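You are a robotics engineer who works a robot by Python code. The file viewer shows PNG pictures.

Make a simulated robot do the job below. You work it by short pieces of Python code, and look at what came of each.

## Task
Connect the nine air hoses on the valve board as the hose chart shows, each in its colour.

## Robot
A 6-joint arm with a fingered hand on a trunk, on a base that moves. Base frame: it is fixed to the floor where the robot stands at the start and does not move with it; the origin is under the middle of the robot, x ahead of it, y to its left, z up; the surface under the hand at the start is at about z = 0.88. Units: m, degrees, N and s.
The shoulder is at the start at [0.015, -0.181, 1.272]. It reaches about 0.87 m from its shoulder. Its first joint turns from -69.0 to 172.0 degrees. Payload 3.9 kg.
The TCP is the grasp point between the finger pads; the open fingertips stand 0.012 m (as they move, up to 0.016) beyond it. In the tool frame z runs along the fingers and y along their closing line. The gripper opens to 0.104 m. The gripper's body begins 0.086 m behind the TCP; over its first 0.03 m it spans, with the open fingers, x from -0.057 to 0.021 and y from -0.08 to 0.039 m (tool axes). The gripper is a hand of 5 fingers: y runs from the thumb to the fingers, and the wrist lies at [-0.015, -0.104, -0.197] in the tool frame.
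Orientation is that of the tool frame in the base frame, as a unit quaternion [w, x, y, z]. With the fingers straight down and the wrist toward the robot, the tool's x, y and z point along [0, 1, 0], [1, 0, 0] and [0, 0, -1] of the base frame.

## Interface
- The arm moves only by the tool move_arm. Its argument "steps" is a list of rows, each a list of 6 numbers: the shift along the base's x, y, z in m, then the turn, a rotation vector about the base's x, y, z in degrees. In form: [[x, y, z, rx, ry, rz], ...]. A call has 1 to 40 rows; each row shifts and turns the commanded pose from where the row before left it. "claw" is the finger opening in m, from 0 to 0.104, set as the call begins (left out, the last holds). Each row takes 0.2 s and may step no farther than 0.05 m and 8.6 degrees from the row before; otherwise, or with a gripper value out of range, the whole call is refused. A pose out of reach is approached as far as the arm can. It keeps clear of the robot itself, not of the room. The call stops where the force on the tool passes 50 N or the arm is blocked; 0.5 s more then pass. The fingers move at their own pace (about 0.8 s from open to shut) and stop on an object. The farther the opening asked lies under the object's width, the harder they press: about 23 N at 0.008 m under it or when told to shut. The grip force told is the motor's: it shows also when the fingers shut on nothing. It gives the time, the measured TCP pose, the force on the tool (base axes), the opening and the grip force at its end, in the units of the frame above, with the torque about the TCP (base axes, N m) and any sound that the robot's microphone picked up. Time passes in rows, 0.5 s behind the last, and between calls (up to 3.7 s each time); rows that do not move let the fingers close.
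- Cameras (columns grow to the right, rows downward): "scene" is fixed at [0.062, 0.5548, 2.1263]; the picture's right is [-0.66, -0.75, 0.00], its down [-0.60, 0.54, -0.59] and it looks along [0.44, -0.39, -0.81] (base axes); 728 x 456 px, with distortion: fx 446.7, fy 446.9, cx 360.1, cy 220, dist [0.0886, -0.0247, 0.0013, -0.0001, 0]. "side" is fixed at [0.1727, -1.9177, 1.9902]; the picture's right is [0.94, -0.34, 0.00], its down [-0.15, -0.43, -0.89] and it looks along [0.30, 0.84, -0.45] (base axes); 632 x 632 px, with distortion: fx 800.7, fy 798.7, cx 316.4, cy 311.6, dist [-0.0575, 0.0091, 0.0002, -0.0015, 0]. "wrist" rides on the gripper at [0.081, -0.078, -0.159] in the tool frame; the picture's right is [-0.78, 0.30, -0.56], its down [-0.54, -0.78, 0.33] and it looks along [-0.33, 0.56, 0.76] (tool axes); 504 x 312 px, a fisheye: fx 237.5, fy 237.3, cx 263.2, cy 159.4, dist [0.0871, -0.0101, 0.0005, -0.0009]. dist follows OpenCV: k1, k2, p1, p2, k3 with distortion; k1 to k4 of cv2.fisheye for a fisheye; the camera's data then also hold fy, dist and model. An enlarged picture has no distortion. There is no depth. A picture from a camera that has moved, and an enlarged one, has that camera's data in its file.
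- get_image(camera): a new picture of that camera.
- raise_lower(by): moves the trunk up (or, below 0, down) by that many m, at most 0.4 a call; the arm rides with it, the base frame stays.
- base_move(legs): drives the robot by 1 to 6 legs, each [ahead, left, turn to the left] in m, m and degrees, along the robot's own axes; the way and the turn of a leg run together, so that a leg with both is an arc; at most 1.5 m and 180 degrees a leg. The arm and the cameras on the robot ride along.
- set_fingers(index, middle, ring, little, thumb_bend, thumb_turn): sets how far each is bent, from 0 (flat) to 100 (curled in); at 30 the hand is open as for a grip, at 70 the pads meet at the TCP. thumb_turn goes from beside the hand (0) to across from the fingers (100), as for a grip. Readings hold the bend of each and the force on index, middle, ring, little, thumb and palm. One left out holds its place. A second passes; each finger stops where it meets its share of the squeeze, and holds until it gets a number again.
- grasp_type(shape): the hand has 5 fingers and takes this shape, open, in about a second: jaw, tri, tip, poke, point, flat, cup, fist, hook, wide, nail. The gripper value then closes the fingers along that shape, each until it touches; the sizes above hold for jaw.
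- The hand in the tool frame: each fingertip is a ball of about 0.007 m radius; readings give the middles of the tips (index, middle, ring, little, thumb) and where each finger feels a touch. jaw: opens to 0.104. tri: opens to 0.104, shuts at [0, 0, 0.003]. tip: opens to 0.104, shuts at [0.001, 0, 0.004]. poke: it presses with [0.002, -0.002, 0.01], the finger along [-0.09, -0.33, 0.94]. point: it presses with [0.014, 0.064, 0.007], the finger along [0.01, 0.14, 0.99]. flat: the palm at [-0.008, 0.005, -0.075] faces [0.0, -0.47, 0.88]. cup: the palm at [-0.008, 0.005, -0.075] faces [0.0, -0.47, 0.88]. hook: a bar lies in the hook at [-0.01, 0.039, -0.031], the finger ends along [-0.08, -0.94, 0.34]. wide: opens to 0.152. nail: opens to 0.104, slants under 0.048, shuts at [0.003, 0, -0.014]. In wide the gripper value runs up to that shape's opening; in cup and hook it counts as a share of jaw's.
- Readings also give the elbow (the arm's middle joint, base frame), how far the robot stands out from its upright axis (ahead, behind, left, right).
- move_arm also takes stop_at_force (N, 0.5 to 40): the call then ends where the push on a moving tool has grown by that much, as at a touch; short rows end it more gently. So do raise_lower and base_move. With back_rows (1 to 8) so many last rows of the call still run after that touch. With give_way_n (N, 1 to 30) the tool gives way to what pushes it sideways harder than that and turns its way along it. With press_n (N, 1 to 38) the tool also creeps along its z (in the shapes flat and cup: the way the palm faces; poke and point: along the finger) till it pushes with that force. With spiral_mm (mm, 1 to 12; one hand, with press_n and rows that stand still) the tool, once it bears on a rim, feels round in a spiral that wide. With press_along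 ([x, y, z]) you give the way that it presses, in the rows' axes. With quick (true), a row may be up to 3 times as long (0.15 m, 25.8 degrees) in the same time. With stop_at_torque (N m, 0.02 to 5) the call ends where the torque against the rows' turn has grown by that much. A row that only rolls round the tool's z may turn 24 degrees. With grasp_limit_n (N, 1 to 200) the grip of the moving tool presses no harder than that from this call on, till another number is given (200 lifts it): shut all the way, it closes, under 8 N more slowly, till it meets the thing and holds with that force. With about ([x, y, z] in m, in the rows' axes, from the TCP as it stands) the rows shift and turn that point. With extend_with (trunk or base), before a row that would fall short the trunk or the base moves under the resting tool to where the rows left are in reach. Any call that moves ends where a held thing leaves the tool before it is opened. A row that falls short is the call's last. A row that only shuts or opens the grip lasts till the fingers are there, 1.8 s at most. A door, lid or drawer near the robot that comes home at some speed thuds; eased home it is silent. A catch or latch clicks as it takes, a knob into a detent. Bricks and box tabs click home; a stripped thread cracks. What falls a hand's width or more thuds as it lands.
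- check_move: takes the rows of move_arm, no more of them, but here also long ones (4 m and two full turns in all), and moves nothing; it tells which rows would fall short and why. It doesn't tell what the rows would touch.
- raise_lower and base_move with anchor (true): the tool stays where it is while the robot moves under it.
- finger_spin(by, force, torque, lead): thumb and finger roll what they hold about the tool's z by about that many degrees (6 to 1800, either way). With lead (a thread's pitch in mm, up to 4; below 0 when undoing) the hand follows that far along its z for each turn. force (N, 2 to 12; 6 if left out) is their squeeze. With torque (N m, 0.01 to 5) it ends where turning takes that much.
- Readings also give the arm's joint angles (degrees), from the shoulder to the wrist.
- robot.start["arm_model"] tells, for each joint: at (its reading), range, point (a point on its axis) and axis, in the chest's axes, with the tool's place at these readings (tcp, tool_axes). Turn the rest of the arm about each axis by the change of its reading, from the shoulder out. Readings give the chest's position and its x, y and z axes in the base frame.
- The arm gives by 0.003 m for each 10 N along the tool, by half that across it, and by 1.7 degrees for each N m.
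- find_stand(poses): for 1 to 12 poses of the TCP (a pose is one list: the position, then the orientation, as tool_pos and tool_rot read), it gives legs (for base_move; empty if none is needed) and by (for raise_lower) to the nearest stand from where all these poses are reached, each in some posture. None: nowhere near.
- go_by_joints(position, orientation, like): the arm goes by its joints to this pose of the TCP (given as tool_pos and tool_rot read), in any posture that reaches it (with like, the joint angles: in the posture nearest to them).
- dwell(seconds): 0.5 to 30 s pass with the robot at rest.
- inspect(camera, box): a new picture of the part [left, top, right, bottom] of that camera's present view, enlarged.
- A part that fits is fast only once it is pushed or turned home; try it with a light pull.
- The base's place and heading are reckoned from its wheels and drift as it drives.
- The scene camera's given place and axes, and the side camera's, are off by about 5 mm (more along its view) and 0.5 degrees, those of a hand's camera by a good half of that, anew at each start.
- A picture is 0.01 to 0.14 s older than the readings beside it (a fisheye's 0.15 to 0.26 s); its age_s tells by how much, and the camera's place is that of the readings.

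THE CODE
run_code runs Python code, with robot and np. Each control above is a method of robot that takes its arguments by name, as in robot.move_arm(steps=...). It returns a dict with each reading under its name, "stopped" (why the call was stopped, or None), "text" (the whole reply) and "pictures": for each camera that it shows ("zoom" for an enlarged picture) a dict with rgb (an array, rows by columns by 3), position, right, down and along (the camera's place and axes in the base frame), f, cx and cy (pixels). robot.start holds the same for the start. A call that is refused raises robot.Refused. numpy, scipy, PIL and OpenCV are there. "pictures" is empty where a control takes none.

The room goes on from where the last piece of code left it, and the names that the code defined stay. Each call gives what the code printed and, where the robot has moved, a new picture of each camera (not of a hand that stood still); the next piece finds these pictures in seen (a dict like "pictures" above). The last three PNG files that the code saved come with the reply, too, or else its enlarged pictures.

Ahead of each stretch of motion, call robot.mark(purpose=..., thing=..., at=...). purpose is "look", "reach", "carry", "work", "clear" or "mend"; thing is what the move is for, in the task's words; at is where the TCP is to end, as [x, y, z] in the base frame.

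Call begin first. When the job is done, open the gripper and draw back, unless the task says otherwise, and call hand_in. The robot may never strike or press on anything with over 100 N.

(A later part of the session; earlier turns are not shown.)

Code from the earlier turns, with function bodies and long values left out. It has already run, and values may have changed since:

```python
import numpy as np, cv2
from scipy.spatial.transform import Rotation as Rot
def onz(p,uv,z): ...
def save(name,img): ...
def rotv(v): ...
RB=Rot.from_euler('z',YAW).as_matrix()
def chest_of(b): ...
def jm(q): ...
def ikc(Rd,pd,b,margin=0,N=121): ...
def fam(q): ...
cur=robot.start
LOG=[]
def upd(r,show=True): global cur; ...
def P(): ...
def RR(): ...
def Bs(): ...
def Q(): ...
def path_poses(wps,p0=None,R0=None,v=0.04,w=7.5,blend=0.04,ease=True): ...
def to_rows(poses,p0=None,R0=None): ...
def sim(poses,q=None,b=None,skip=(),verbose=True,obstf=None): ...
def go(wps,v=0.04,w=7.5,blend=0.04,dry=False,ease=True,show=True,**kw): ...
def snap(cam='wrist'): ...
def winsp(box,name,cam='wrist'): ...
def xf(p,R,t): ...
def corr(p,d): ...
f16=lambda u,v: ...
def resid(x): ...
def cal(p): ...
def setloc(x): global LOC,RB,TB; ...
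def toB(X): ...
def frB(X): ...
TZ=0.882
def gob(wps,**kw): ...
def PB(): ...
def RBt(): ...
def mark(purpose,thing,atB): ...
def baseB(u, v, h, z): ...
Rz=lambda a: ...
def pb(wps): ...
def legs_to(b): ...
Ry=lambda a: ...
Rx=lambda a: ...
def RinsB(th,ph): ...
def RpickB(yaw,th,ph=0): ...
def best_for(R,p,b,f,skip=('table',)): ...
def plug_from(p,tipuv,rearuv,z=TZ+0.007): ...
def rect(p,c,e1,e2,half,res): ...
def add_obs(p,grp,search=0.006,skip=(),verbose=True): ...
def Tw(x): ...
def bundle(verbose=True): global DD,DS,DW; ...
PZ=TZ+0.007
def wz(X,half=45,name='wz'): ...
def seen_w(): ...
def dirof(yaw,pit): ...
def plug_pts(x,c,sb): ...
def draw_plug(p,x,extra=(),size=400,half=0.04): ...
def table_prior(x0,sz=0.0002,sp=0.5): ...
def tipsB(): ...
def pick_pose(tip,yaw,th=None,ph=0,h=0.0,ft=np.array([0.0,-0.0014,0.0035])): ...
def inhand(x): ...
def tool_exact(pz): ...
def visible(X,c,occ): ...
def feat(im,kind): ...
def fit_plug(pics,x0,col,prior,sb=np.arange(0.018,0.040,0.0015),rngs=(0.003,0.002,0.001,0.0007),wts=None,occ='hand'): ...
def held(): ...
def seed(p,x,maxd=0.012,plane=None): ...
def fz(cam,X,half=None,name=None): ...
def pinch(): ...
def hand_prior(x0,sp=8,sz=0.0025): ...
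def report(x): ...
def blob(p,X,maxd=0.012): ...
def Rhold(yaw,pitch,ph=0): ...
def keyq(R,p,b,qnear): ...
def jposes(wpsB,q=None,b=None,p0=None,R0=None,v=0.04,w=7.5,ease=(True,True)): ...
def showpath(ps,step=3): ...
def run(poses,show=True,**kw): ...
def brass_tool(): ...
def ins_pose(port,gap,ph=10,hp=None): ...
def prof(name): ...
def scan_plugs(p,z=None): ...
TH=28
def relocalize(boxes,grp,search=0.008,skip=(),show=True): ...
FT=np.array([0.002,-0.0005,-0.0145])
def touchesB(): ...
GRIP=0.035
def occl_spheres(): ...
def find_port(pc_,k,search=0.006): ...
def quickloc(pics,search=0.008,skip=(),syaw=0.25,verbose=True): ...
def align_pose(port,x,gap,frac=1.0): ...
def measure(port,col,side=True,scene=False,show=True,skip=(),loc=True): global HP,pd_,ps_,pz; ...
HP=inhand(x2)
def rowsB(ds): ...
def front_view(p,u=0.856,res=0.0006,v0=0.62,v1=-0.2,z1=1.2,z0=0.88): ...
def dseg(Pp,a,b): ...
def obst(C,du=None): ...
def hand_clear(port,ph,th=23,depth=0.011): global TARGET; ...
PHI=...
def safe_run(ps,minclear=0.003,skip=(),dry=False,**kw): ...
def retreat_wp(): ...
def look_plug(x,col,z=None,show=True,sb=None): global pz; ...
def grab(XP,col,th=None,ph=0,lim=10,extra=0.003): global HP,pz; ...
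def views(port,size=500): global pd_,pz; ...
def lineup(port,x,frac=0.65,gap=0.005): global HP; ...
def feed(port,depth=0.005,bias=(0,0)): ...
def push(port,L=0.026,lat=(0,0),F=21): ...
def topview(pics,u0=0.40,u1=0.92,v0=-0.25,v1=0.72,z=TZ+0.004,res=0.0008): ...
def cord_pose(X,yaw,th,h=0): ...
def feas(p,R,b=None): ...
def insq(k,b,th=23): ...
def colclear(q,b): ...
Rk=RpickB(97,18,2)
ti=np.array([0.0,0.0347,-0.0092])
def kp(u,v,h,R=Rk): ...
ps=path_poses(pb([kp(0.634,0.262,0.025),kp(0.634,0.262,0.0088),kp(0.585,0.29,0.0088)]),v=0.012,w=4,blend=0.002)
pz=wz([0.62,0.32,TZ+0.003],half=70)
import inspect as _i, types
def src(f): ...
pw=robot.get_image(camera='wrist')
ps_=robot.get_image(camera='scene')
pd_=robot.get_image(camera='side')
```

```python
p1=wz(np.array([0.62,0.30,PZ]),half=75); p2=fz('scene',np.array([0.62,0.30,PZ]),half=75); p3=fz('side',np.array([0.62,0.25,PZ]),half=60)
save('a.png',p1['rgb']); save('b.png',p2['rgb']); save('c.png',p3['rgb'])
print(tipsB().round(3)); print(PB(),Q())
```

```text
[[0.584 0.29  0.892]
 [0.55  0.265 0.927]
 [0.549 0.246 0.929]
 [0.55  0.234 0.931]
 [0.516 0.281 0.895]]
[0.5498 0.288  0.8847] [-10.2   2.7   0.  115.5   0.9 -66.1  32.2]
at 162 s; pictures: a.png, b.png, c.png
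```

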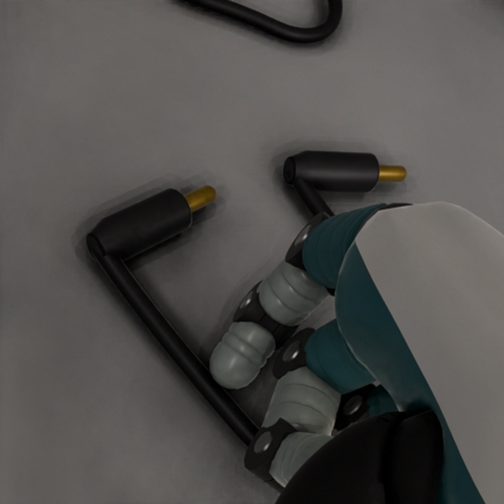

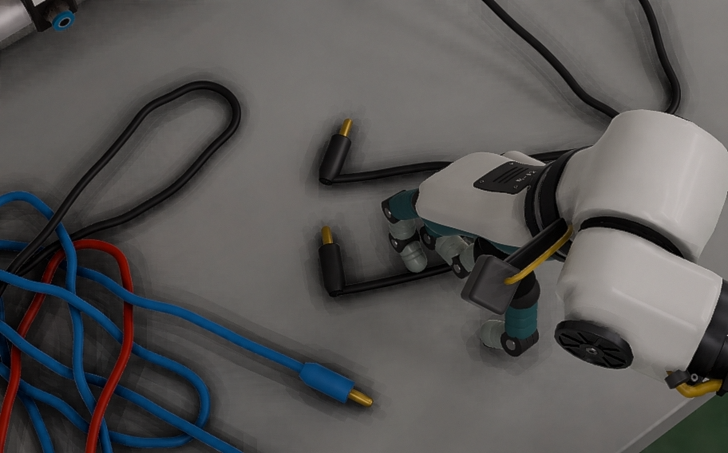

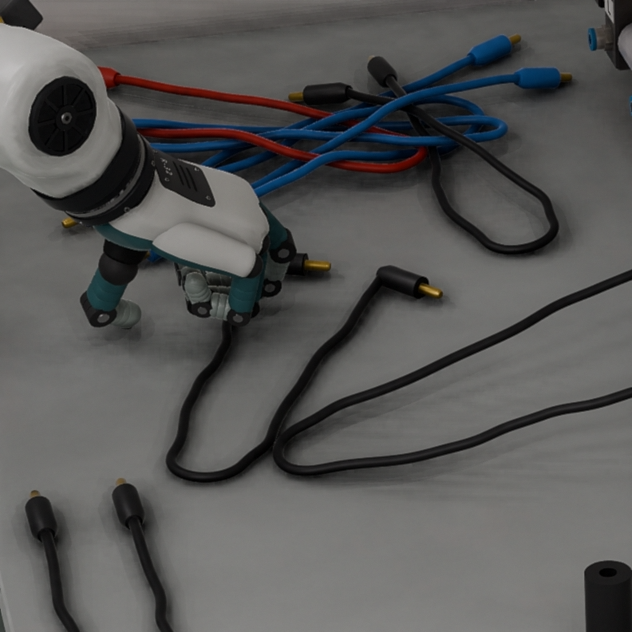

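```python
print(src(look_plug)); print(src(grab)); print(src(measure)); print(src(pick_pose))
x0=np.array([0.641,0.320,PZ,-24,0]); xl,n=fit_plug([cal(p1)],x0,'black',table_prior(x0),occ=None); print(xl,n)
x0=np.array([0.698,0.264,PZ,-50,0]); xr,n=fit_plug([cal(p1)],x0,'black',table_prior(x0),occ=None); print(xr,n)
for nm,xx in (('L',xl),('R',xr)):
    piv=xx[:3]-0.047*dirof(xx[3],0); print(nm,piv)
    for yaw in range(-50,100,10):
        p,R=pick_pose(piv+0.047*dirof(yaw,0),yaw,h=0.0,ft=FT); q=feas(p,R)
        print(yaw,None if q is None else (q.round(0),round(jm(q)),round(colclear(q,Bs()),3)))
```

```text
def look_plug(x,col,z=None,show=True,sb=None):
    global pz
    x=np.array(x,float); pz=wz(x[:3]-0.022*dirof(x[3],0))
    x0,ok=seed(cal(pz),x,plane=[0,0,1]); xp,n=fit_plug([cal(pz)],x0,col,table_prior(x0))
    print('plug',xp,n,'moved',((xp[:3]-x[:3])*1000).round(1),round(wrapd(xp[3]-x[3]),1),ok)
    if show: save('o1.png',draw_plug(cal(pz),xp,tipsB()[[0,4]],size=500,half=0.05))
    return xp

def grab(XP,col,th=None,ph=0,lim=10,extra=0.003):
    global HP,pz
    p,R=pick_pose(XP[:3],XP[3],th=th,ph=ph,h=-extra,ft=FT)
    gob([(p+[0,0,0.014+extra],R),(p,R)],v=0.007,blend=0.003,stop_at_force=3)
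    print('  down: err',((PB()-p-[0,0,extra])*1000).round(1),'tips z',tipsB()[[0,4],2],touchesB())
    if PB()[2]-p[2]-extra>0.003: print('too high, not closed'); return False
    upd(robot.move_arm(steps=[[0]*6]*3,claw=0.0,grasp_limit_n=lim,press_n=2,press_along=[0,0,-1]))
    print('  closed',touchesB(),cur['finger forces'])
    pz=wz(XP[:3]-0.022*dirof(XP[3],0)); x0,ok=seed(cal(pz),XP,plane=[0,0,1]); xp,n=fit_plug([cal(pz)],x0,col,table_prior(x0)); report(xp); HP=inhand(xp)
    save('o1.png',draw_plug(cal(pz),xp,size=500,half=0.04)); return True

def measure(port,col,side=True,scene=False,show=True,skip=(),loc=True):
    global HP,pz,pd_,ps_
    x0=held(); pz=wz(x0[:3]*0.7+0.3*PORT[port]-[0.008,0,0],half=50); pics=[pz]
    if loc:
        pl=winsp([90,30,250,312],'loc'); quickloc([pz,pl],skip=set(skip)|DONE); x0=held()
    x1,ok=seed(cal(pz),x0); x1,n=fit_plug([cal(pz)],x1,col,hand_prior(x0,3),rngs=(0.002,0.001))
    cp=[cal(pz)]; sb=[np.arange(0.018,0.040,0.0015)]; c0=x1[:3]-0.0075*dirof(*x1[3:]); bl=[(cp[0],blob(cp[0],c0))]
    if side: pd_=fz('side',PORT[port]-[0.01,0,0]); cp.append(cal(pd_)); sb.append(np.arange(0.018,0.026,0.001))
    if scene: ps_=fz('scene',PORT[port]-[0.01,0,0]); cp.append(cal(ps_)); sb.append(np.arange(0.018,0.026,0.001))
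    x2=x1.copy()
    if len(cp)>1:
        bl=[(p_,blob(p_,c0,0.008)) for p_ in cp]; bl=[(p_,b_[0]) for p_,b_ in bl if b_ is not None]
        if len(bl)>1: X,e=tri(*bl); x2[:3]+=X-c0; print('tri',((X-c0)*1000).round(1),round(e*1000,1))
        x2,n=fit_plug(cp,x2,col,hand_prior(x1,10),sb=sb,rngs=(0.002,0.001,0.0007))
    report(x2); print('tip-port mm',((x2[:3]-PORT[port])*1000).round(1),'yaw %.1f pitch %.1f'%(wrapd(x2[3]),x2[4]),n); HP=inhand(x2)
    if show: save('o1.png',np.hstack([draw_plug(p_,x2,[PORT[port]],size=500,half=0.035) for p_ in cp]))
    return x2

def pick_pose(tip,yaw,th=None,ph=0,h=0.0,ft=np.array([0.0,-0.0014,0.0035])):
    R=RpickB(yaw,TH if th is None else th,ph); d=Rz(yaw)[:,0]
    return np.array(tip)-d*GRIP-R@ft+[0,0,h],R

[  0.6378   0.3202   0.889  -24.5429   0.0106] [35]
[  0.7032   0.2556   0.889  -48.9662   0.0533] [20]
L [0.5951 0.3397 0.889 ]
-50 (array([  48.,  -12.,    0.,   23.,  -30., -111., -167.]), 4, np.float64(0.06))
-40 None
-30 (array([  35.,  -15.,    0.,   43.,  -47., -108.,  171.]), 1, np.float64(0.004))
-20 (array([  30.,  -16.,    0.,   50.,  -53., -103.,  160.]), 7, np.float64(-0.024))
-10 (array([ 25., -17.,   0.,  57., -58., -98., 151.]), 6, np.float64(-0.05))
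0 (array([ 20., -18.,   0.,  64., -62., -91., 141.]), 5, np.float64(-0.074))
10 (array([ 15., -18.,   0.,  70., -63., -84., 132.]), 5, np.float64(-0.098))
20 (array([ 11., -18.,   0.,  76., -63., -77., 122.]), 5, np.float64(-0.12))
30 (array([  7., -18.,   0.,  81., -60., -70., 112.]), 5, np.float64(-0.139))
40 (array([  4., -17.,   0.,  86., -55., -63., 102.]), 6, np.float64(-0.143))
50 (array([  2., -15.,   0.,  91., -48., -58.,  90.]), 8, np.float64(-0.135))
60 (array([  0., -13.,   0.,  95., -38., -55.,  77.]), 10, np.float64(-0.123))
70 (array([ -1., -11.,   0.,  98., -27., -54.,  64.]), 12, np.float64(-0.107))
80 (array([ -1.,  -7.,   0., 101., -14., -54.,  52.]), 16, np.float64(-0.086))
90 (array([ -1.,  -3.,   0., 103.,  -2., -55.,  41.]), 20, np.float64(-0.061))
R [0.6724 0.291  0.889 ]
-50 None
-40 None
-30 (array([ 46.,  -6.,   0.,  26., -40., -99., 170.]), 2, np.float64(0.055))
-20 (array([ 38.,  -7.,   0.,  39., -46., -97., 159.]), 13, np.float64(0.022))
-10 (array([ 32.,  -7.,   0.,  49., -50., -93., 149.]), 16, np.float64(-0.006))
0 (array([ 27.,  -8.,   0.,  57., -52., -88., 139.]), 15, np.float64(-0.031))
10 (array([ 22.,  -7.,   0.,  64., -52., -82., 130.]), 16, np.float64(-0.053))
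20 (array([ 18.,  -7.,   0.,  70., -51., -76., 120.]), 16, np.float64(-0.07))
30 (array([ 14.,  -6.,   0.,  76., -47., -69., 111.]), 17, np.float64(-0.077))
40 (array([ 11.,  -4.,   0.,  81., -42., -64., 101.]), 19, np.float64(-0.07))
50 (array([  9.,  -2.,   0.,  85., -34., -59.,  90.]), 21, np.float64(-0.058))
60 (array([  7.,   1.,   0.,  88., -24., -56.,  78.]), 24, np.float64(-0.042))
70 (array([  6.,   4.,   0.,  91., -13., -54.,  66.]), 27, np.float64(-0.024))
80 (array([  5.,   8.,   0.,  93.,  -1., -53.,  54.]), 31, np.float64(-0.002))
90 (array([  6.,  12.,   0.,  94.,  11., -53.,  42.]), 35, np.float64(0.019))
at 162 s; pictures: none, as the robot has not moved
```

```python
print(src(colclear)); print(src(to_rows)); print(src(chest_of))
def chk(wps):
    ps=path_poses(pb(wps),v=0.05,w=8.5,ease=False); rows=to_rows(ps)
    if len(rows)>40: return 'long %d'%len(rows)
    return robot.check_move(steps=rows)['text'].split('\n')[0][:230]
for nm,xx in (('L',xl),('R',xr)):
    piv=xx[:3]-0.047*dirof(xx[3],0); print(nm,piv)
    for yaw in (-30,-10,10,30,45,60,70,80,90):
        p,R=pick_pose(piv+0.047*dirof(yaw,0),yaw,h=0.0,ft=FT)
        print(yaw,chk([(p,R)]))
```

```text
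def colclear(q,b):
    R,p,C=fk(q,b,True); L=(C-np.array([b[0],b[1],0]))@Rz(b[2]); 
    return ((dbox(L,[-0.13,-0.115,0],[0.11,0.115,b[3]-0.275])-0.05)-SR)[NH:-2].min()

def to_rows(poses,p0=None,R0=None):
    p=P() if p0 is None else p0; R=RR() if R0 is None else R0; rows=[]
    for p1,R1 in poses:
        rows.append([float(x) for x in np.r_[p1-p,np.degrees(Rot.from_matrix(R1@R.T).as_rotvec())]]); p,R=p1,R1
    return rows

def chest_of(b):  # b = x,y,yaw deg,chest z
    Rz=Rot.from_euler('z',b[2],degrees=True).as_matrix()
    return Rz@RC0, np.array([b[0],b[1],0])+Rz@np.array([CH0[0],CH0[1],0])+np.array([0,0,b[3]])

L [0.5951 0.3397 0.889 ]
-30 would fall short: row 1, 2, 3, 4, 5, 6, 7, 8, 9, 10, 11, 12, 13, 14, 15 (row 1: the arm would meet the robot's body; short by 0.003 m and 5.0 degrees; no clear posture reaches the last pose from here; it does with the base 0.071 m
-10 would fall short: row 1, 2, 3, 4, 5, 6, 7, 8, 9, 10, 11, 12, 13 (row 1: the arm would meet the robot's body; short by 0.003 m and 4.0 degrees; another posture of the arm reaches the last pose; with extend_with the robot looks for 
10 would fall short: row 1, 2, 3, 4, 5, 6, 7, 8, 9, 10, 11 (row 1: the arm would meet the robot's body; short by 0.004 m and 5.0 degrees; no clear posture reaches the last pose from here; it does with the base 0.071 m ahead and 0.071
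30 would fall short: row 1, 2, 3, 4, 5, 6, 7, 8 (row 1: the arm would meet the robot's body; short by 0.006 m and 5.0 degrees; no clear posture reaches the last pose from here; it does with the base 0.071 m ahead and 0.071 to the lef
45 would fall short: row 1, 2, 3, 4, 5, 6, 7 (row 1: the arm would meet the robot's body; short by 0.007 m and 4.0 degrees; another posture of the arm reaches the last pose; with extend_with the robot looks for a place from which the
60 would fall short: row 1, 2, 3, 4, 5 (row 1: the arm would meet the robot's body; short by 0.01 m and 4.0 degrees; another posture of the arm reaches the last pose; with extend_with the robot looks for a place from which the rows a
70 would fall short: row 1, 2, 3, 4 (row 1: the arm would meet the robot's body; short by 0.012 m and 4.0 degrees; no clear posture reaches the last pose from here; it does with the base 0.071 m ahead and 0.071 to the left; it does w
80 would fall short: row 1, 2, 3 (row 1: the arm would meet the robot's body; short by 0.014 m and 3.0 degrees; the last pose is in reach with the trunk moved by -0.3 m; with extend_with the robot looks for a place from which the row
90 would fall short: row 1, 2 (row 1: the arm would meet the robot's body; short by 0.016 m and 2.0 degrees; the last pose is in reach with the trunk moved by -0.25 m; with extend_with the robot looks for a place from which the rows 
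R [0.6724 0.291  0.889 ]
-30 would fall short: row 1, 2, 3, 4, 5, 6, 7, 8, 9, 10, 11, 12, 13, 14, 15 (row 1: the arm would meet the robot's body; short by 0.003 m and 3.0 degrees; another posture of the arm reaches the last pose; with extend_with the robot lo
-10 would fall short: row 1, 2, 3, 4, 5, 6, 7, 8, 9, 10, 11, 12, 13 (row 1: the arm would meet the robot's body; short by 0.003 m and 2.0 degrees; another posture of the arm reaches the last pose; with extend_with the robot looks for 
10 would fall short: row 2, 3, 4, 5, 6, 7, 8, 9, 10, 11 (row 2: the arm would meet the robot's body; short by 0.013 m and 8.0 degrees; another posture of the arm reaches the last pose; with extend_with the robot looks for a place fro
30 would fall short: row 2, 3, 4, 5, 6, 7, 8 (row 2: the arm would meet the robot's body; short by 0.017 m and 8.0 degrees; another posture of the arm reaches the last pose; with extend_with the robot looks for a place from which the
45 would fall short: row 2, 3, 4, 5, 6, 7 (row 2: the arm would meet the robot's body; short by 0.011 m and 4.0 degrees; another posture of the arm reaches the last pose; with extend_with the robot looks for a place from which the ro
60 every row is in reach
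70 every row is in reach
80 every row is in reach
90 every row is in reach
at 162 s; pictures: scene, wrist, side
```

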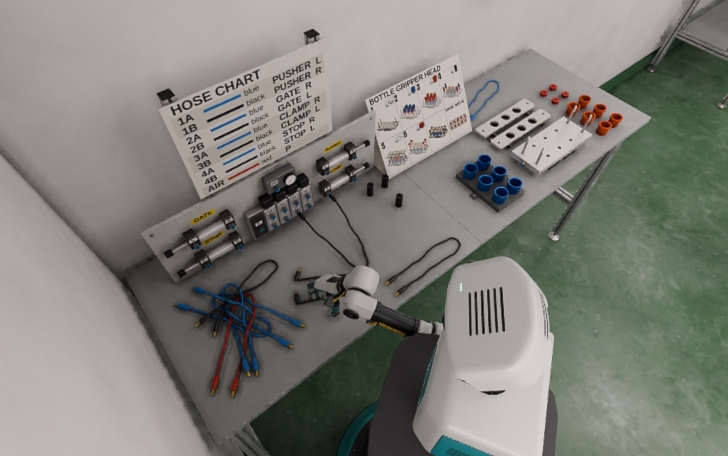

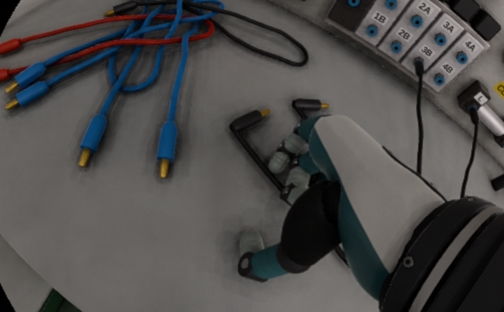

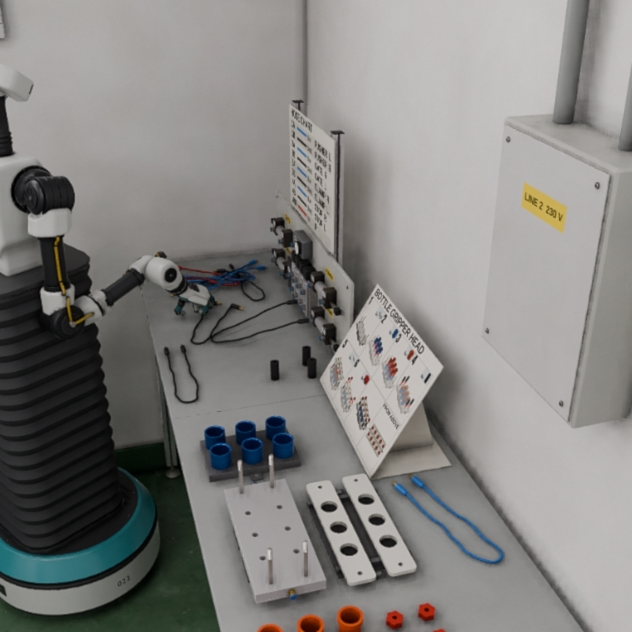

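```python
seenG={}
for r in LOG:
    if r.get('shape')=='nail' and 'fingertips' in r: seenG[round(r['finger_gap'],3)]=(np.array(r['fingertips'])[[0,4]].round(4).tolist())
for k in sorted(seenG): print(k,seenG[k])
print(FT,GRIP,TH,cur['wrist_force'])
pic=cal(p2); 
for uv in [(327,180),(380,173),(440,166)]: print(onz(pic,uv,0.885).round(4))
```

```text
0.0 [[0.0045, 0.006, -0.0129], [0.003, -0.009, -0.0155]]
0.003 [[0.0036, 0.006, -0.0129], [0.001, -0.0106, -0.0148]]
0.006 [[0.003, 0.0089, -0.0142], [0.0003, -0.0121, -0.0152]]
0.007 [[0.0042, 0.0103, -0.0127], [0.0021, -0.0128, -0.0152]]
0.008 [[0.0034, 0.0103, -0.0142], [0.0033, -0.0133, -0.0152]]
0.009 [[0.0043, 0.0085, -0.014], [0.0025, -0.0143, -0.0165]]
0.012 [[0.0032, 0.0142, -0.0141], [0.0037, -0.014, -0.0146]]
0.02 [[0.0034, 0.0168, -0.0139], [0.003, -0.0176, -0.0154]]
0.021 [[0.0029, 0.0184, -0.0143], [0.003, -0.0176, -0.0154]]
0.022 [[0.0025, 0.0181, -0.0141], [0.0019, -0.0184, -0.0142]]
0.023 [[0.0025, 0.0181, -0.0141], [0.0019, -0.0184, -0.0142]]
0.024 [[0.0025, 0.0189, -0.0138], [0.0028, -0.0191, -0.0147]]
0.055 [[0.0002, 0.0335, -0.0088], [-0.0001, -0.0352, -0.0098]]
0.096 [[0.0, 0.0534, 0.0044], [0.0008, -0.0551, 0.0021]]
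[ 0.002  -0.0005 -0.0145] 0.035 28 [0.6, -2.1, 3.1]
[0.6677 0.2988 0.885 ]
[0.6509 0.2691 0.885 ]
[0.6313 0.2358 0.885 ]
at 162 s; pictures: none, as the robot has not moved
```

```python
ti38=np.array([0.001,0.0258,-0.012])
def ip(u,v,h,R,t=ti38): return np.array([u,v,TZ+h])-R@t,R
Rs=RpickB(88,24,3)
w=[(PB()+[0.004,0,0.016],RBt()),ip(0.655,0.262,0.030,Rs),ip(0.671,0.260,0.026,Rs)]
ps=path_poses(pb(w),v=0.03,w=6,blend=0.012)
mark('reach','black hose plug',w[-1][0])
ok=safe_run(ps,skip=('table',),claw=0.038)
print(tipsB().round(4),cur['fingertips'])
pz=wz(np.array([0.68,0.28,PZ]),half=50); x0,okk=seed(cal(pz),xr,plane=[0,0,1]); xr2,n=fit_plug([cal(pz)],x0,'black',table_prior(x0),occ='hand'); print(xr2,n,okk)
ps_=fz('scene',np.array([0.67,0.29,PZ]),half=50)
save('o1.png',np.hstack([draw_plug(cal(p_),xr2,tipsB()[[0,4]],size=500,half=0.06) for p_ in (pz,ps_)]))
```

```text
sim 5 rows ok True margin 27 maxstep 5 q [ -0.  17.   0. 105.  11. -63.  48.] {}
    (0.58,0.28,0.90) (0.64,0.26,0.90)
t 164.3 p [0.6558, 0.2119, 0.894] F [0.5, -0.4, 0.6] T [-0.02, 0.02, 0.01] gap 0.0378 grip 0.1 q [-0.7, 16.0, 0.0, 104.7, 11.0, -63.5, 46.8] | stop: None ["joints allow a turn about the tool's z of: [90.0, -160.0]"]
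[[0.671  0.2616 0.9082]
 [0.6426 0.2385 0.9353]
 [0.6386 0.2211 0.9366]
 [0.6375 0.2083 0.9382]
 [0.6183 0.2631 0.9117]] [[0.0019, 0.0257, -0.0139], [-0.0097, -0.0035, -0.0469], [-0.0252, -0.0071, -0.055], [-0.0363, -0.0079, -0.0616], [0.002, -0.0271, -0.0143]]
[  0.6997   0.2668   0.889  -41.88     0.0626] [13] True
at 164 s; pictures: scene, wrist, side, o1.png
```

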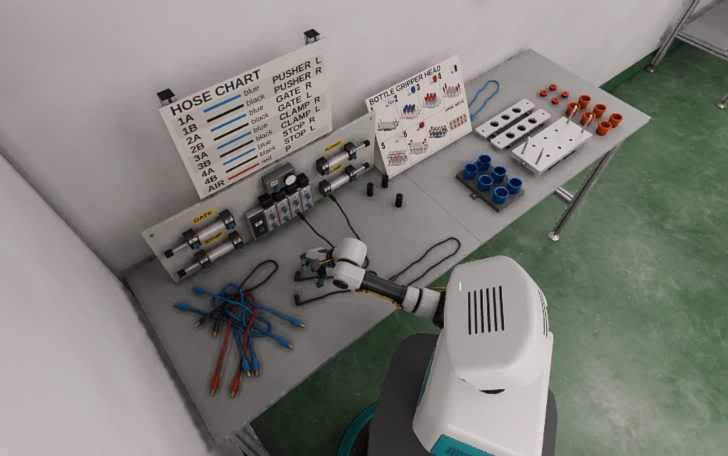

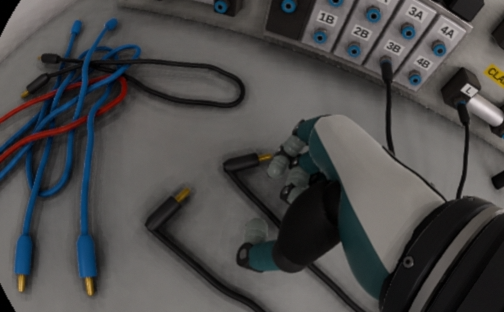

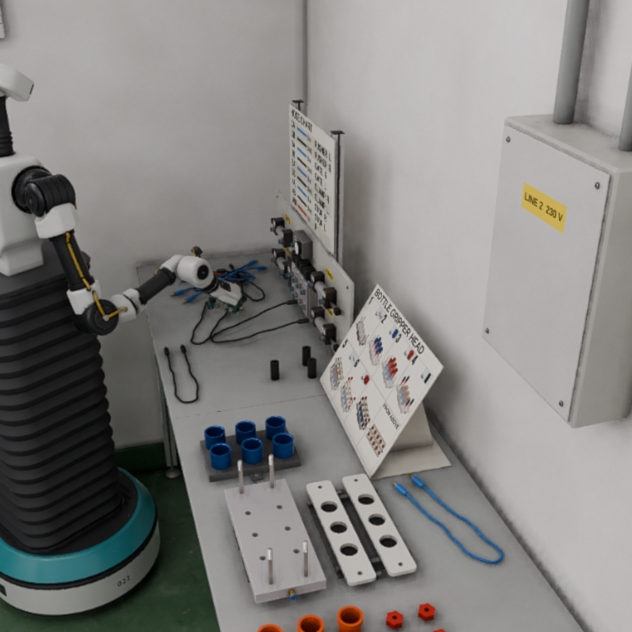

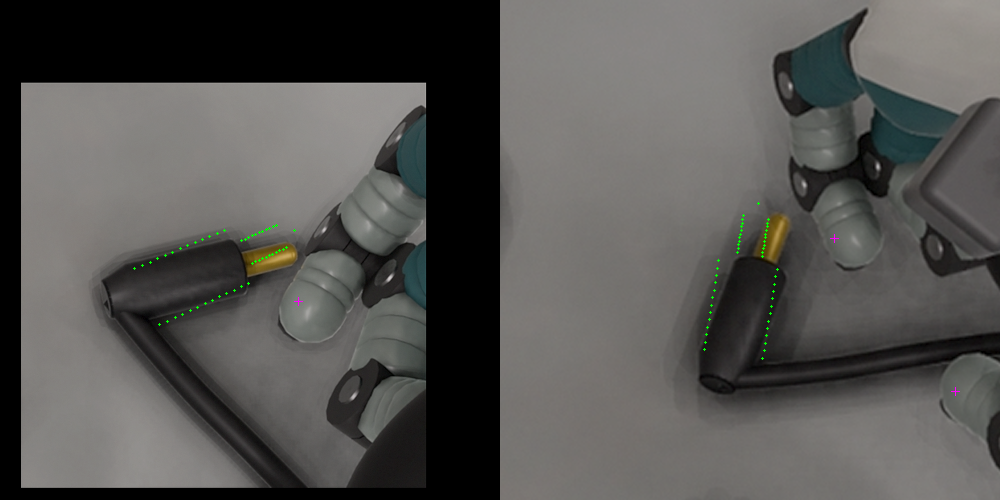

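```python
ti38=np.array([0.0019,0.0257,-0.0139])
def ip(u,v,h,R,t=None): return np.array([u,v,TZ+h])-R@(ti38 if t is None else t),R
x0=np.array([0.697,0.263,PZ,-50,0]); xr2,n=fit_plug([cal(pz)],x0,'black',table_prior(x0),occ=None); print(xr2,n)
piv=xr2[:3]-0.047*dirof(xr2[3],0); print(piv)
mark('work','black hose plug: swing it straight',ip(*(piv+0.03*dirof(10,0))[:2],0.011,Rs)[0])
gob([ip(0.670,0.263,0.008,Rs)],v=0.008,stop_at_force=2.0)
print(tipsB()[[0,4]].round(4),touchesB(),cur['finger forces'])
```

```text
[  0.6946   0.2646   0.889  -51.4313   0.0141] [41]
[0.6653 0.3014 0.889 ]
t 165.6 p [0.6545, 0.2143, 0.8758] F [-0.1, 0.3, -0.3] T [0.01, 0.05, 0.0] gap 0.0378 grip 0.1 q [-0.8, 14.5, 0.0, 101.6, 9.6, -60.4, 46.3] | stop: None ["joints allow a turn about the tool's z of: [100.0, -180.0]"]
[[0.6694 0.2637 0.8901]
 [0.6168 0.2657 0.8934]] [] [0.0, 0.0, 0.1, 0.1, 0.0, 0.0]
at 166 s; pictures: scene, wrist, side
```

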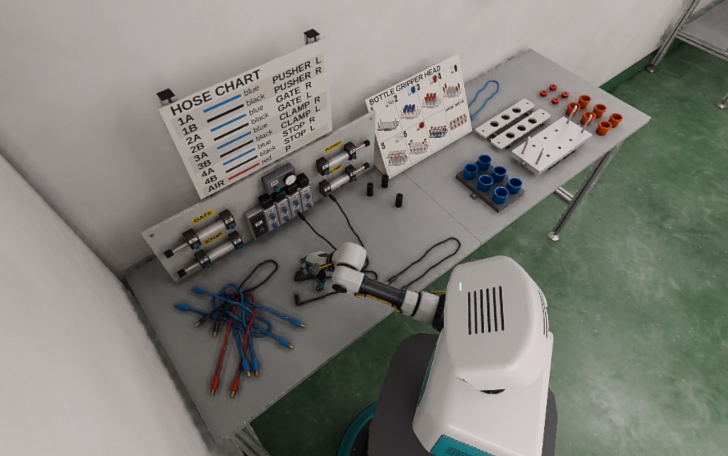

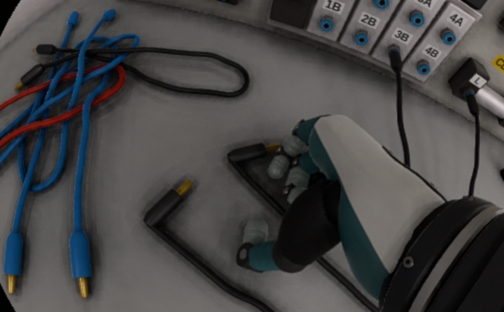

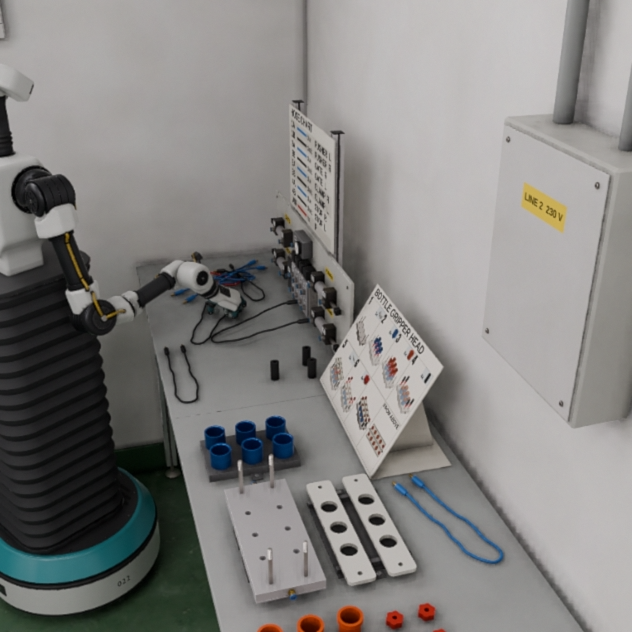

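```python
def arcw(piv,a0,a1,y0,y1,r=0.031,h=0.0085,th0=24,th1=27,ph0=3,ph1=2):
    n=max(2,int(abs(a1-a0)/14)); out=[]
    for i in range(n+1):
        s=i/n; a=a0+(a1-a0)*s; X=piv+r*dirof(a,0); out.append(ip(X[0],X[1],h,RpickB(y0+(y1-y0)*s,th0+(th1-th0)*s,ph0+(ph1-ph0)*s)))
    return out
w=arcw(piv,-70,15,87,76)
ps=[(frB(p),RB@R) for p,R in w]
ok=safe_run(ps,skip=('table',),stop_at_force=5)
print(tipsB()[[0,4]].round(4),touchesB())
x0=np.r_[piv+0.047*dirof(42,0),42,0]; XP=look_plug(x0,'black')
```

```text
sim 7 rows ok True margin 27 maxstep 3 q [  7.   4.   0.  93.  -7. -57.  58.] {}
    (0.65,0.28,0.88) (0.67,0.30,0.88) (0.67,0.32,0.88)
t 168.6 p [0.6869, 0.2634, 0.8771] F [0.5, -1.0, -0.4] T [-0.01, 0.04, 0.02] gap 0.0379 grip 0.1 q [6.4, 4.0, 0.0, 92.3, -7.0, -56.6, 57.8] | stop: None ["joints allow a turn about the tool's z of: [130.0, -200.0]"]
[[0.696  0.3093 0.8917]
 [0.6447 0.3218 0.8939]] []
plug [ 0.7021  0.3304  0.889  38.707   0.0256] [42] moved [ 1.8 -2.4 -0. ] -3.3 True
at 169 s; pictures: scene, wrist, side, o1.png
```

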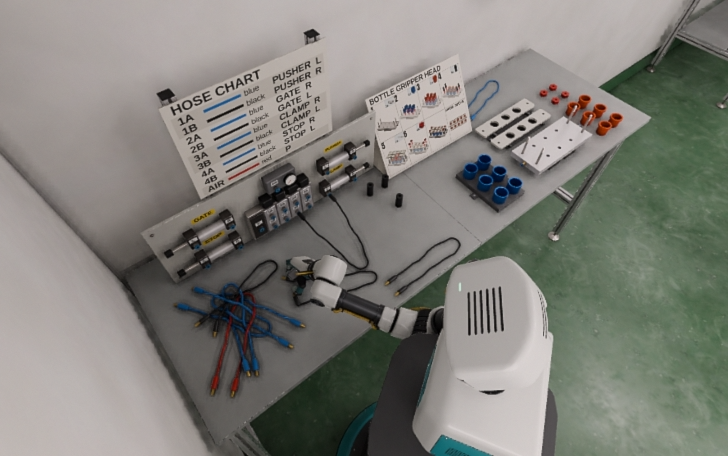

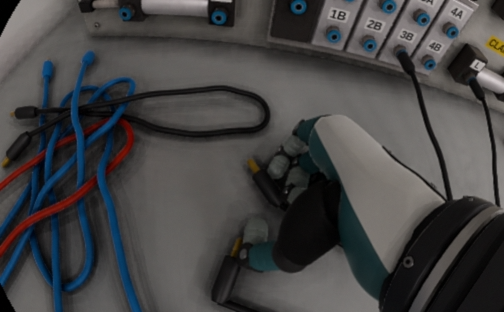

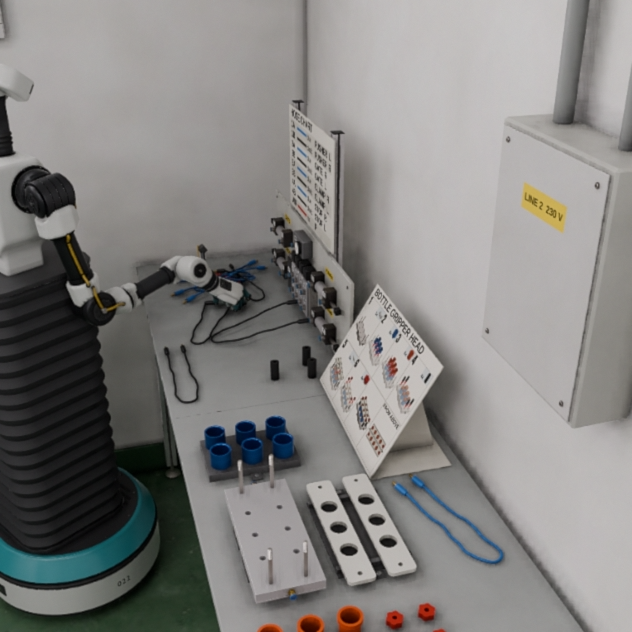

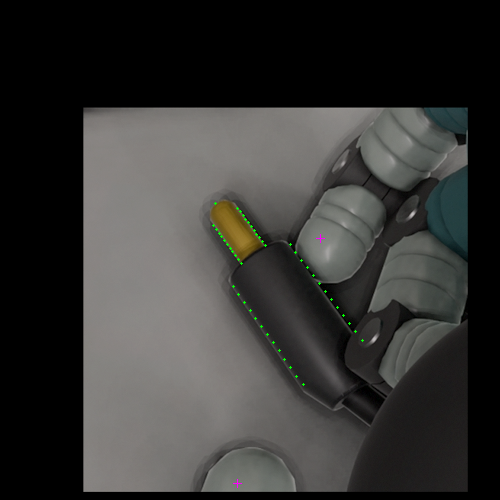

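```python
piv=XP[:3]-0.047*dirof(XP[3],0); print(piv)
for yaw in (55,60,65,70,75):
    p,R=pick_pose(piv+0.047*dirof(yaw,0),yaw,h=-0.002,ft=FT); print(yaw,chk([(p,R)])[:60])
w=arcw(piv,15,45,76,72,r=0.030,h=0.009,th0=27,th1=28,ph0=2,ph1=1)[1:]
ps=[(frB(p),RB@R) for p,R in w]
ok=safe_run(ps,skip=('table',),stop_at_force=5)
print(tipsB()[[0,4]].round(4),touchesB())
x0=np.r_[piv+0.047*dirof(69,0),69,0]; XP=look_plug(x0,'black')
```

```text
[0.6654 0.3011 0.889 ]
55 every row is in reach
60 every row is in reach
65 every row is in reach
70 every row is in reach
75 every row is in reach
  sim 2 rows ok True margin 23 maxstep 4 q [  7.  -0.   0.  92. -15. -55.  63.] {}
    (0.66,0.33,0.88)
t 170.3 p [0.6799, 0.2757, 0.8766] F [-0.8, -0.8, 2.9] T [-0.05, 0.04, -0.01] gap 0.0379 grip 0.0 q [6.1, -0.4, 0.0, 91.5, -15.1, -55.5, 62.9] | stop: None ['touch: [-, [-0.0093, 0.0064, -0.023], -, -, -]', "joints allow a turn about the tool's z of: [120.0, -210.0]"]
[[0.6869 0.3191 0.8916]
 [0.6367 0.3355 0.8929]] [None, array([0.6642, 0.3117, 0.8947]), None, None, None]
plug [ 0.6814  0.3509  0.889  68.1259 -0.0102] [27] moved [-0.9  6.   0. ] -0.9 True
at 170 s; pictures: scene, wrist, side, o1.png
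```

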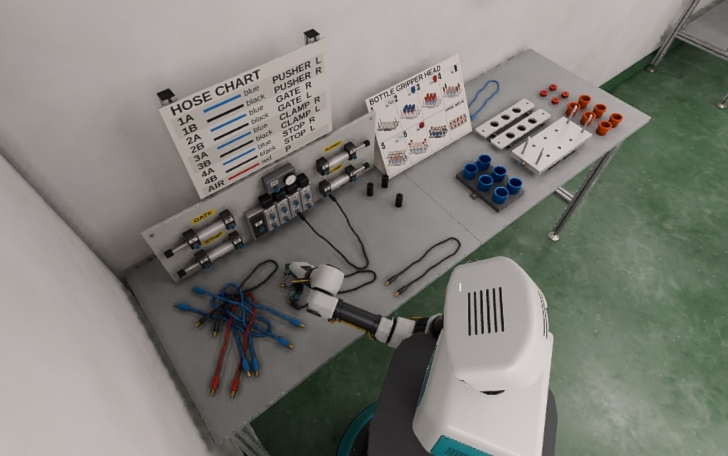

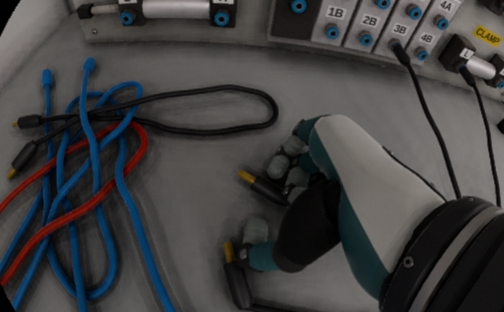

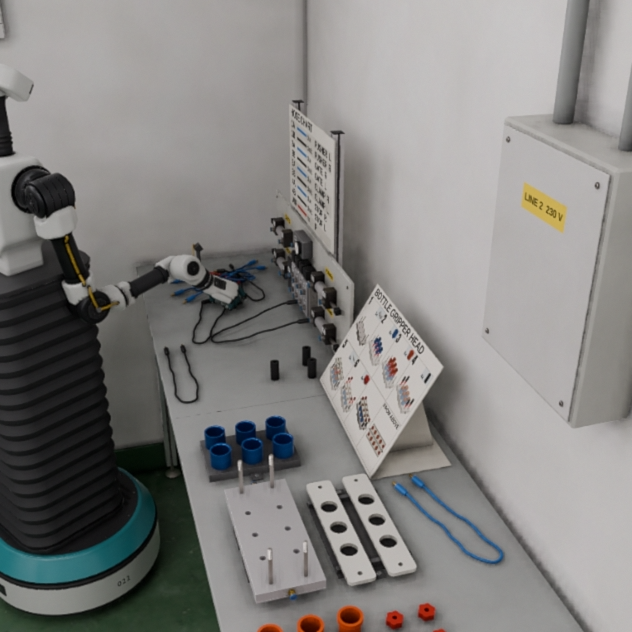

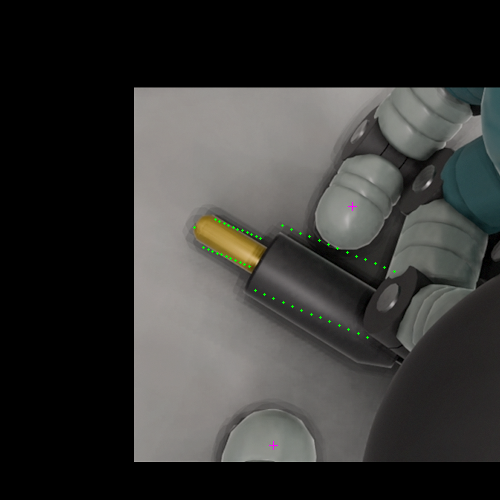

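```python
x0=np.array([0.6825,0.3505,PZ,57,0]); XP,n=fit_plug([cal(pz)],x0,'black',table_prior(x0)); print(XP,n)
save('o1.png',draw_plug(cal(pz),XP,tipsB()[[0,4]],size=500,half=0.05))
p,R=pick_pose(XP[:3],XP[3],h=0.0,ft=FT); print(p-PB(),chk([(p,R)])[:80])
```

```text
[ 0.6826  0.3503  0.889  56.6446  0.0167] [39]
[ 0.0027 -0.0068 -0.0036] every row is in reach
at 170 s; pictures: scene, wrist, side, o1.png
```

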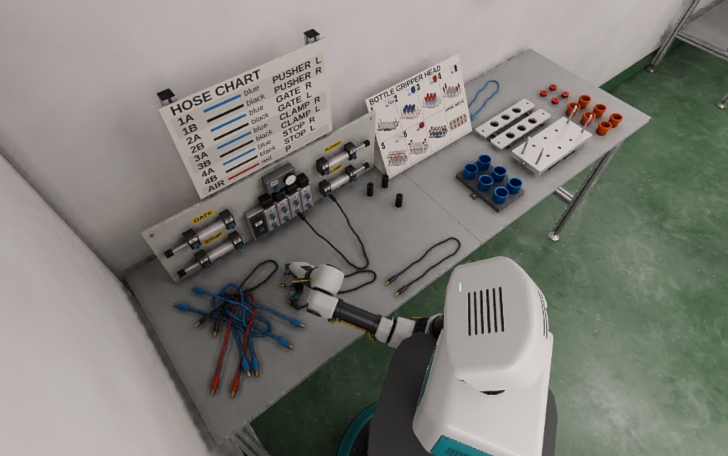

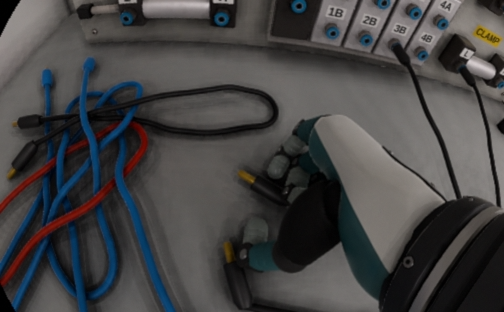

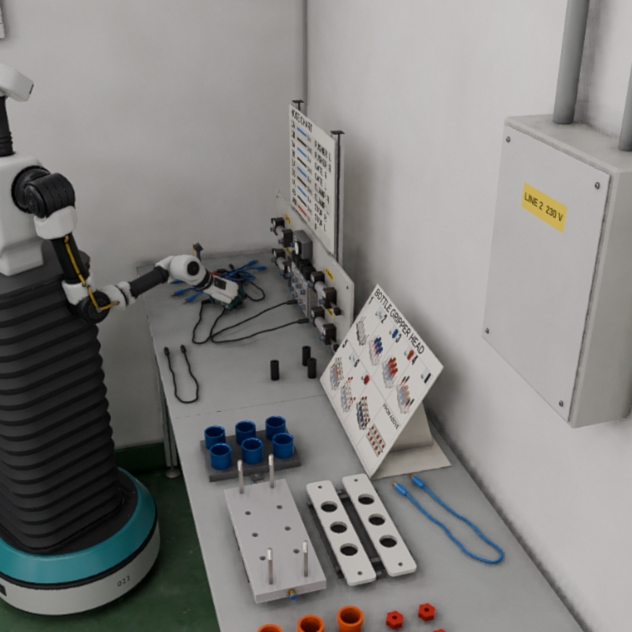

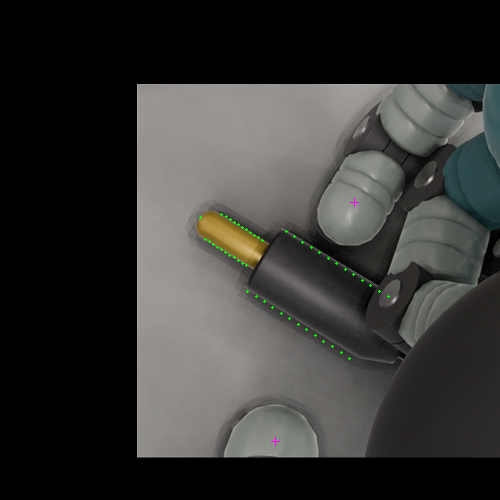

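```python
def grab(XP,col,th=None,ph=0,lim=10,extra=0.003,pre=0.014,claw=None):
    global HP,pz
    p,R=pick_pose(XP[:3],XP[3],th=th,ph=ph,h=-extra,ft=FT)
    kw={} if claw is None else {'claw':claw}
    gob([(p+[0,0,pre+extra],R),(p,R)],v=0.007,w=5,blend=0.003,stop_at_force=3,**kw)
    print('  down: err',((PB()-p-[0,0,extra])*1000).round(1),'tips z',tipsB()[[0,4],2],touchesB())
    if PB()[2]-p[2]-extra>0.003: print('too high, not closed'); return False
    upd(robot.move_arm(steps=[[0]*6]*3,claw=0.0,grasp_limit_n=lim,press_n=2,press_along=[0,0,-1]))
    print('  closed',touchesB(),cur['finger forces'])
    pz=wz(XP[:3]-0.022*dirof(XP[3],0)); x0,ok=seed(cal(pz),XP,plane=[0,0,1]); xp,n=fit_plug([cal(pz)],x0,col,table_prior(x0)); report(xp); HP=inhand(xp)
    save('o1.png',draw_plug(cal(pz),xp,size=500,half=0.04)); return True
mark('reach','black hose plug',p)
grab(XP,'black',pre=0.008,claw=0.024)
```

```text
t 172.1 p [0.6815, 0.2718, 0.8739] F [0.6, 0.1, 0.1] T [0.03, 0.0, -0.01] gap 0.0244 grip 0.0 q [6.9, -4.9, 0.0, 87.2, -32.7, -57.0, 81.9] | stop: stopped in row 6: the force on the tool changed by as much as was asked; the commanded pose now lies on the row's line, as far along as the tool got ["joints allow a turn about the tool's z of: [110.0, -230.0]", "stopped in row 6: the force on the tool changed by as much as was asked; the commanded pose now lies on the row's line, as far along as the tool got"]
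  down: err [-0.8  3.   0.9] tips z [0.8895 0.8897] []
t 174.4 p [0.6823, 0.2717, 0.8735] F [-0.6, -0.9, 1.3] T [0.04, 0.04, 0.02] gap 0.0065 grip 10.1 q [6.8, -4.9, 0.0, 87.0, -32.8, -56.8, 82.0] | stop: None ['mean force: [-0.31, 0.17, 2.06]', 'touch: [[0.0043, 0.0052, -0.014], -, -, -, [0.0041, -0.0081, -0.0134]]', "joints allow a turn about the tool's z of: [110.0, -230.0]"]
  closed [array([0.6693, 0.3229, 0.8902]), None, None, None, array([0.6582, 0.3302, 0.8895])] [9.7, 0.0, 0.0, 0.1, 10.5, 0.0]
in hand: tip [ 0.0311 -0.0047  0.0015] lean 27.9 skew -5.1 grip@31.0 mm, axis beyond contacts 0.9 mm, lateral -0.5
at 174 s; pictures: scene, wrist, side, o1.png
```

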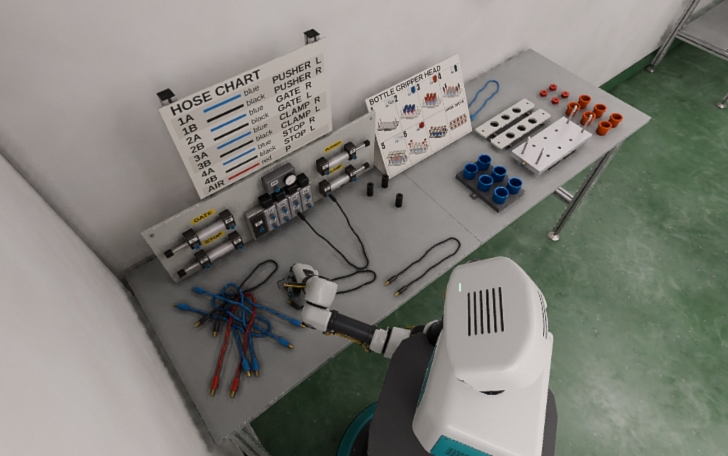

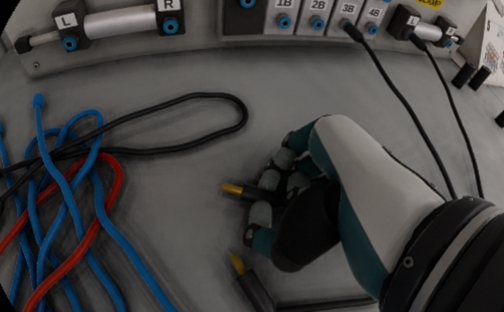

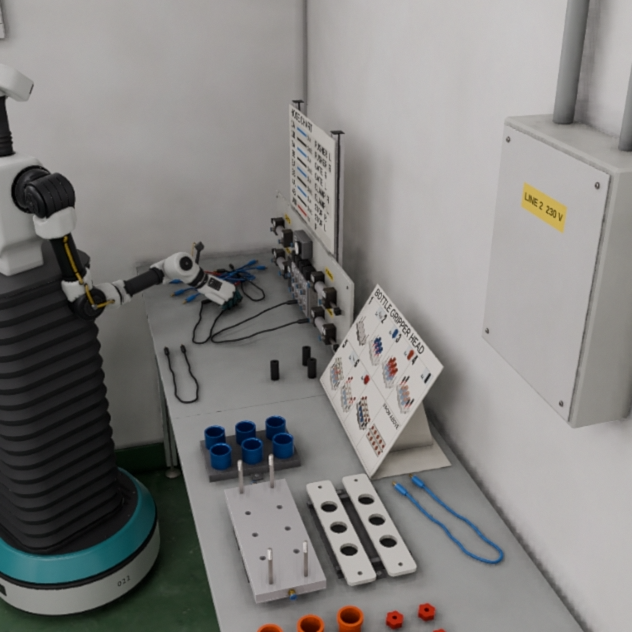

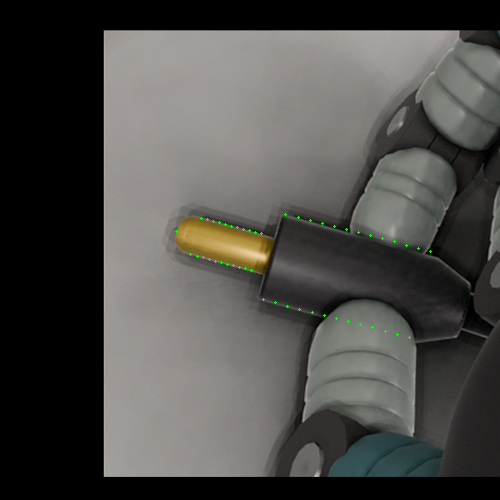

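```python
print(hand_clear('4B',PHI['4B'],depth=0.014))
def pitched(hp,a=5):
    t,d=hp; c=FT; Rr=rotv(np.array([0,1.,0])*np.radians(a)) if False else Rot.from_euler('y',a,degrees=True).as_matrix()
    return (c+Rr@(t-c),Rr@d)
print(HP,pitched(HP))
TARGET='4B'; port='4B'
p,R=ins_pose(port,0.018,PHI[port],hp=pitched(HP))
w=[(PB()+[0,0,0.025],RBt()),(np.array([0.70,0.24,0.965]),Rhold(35,0,12)),(p+[-0.03,0.005,0.025],Rz(4)@R),(p,R)]
ps=jposes(w); mark('carry','black hose end to port 4B',p)
ok=safe_run(ps,skip=('table',),dry=True)
```

```text
(15, 'plugs', 16)
(array([ 0.0311, -0.0047,  0.0015]), array([ 0.8801, -0.0889,  0.4664])) (array([ 0.0324, -0.0047, -0.0011]), array([ 0.9174, -0.0889,  0.3879]))
  sim 12 rows ok True margin 18 maxstep 10 q [ 27.  27.   0.  72.  11. -89. 130.] {'board': (0.053, 11, 28), 'chart': (0.055, 11, 28), 'valve': (0.056, 11, 15), 'reg': (0.04, 11, 28), 'cyl': (0.057, 11, 28), 'ports': (0.047, 11, 15), 'plugs': (0.023, 11, 15)}
    (0.68,0.28,0.94) (0.72,0.22,0.97) (0.75,0.16,0.96) (0.79,0.13,0.93)
NOT RUN True {} every row is in reach
at 174 s; pictures: scene, wrist, side
```

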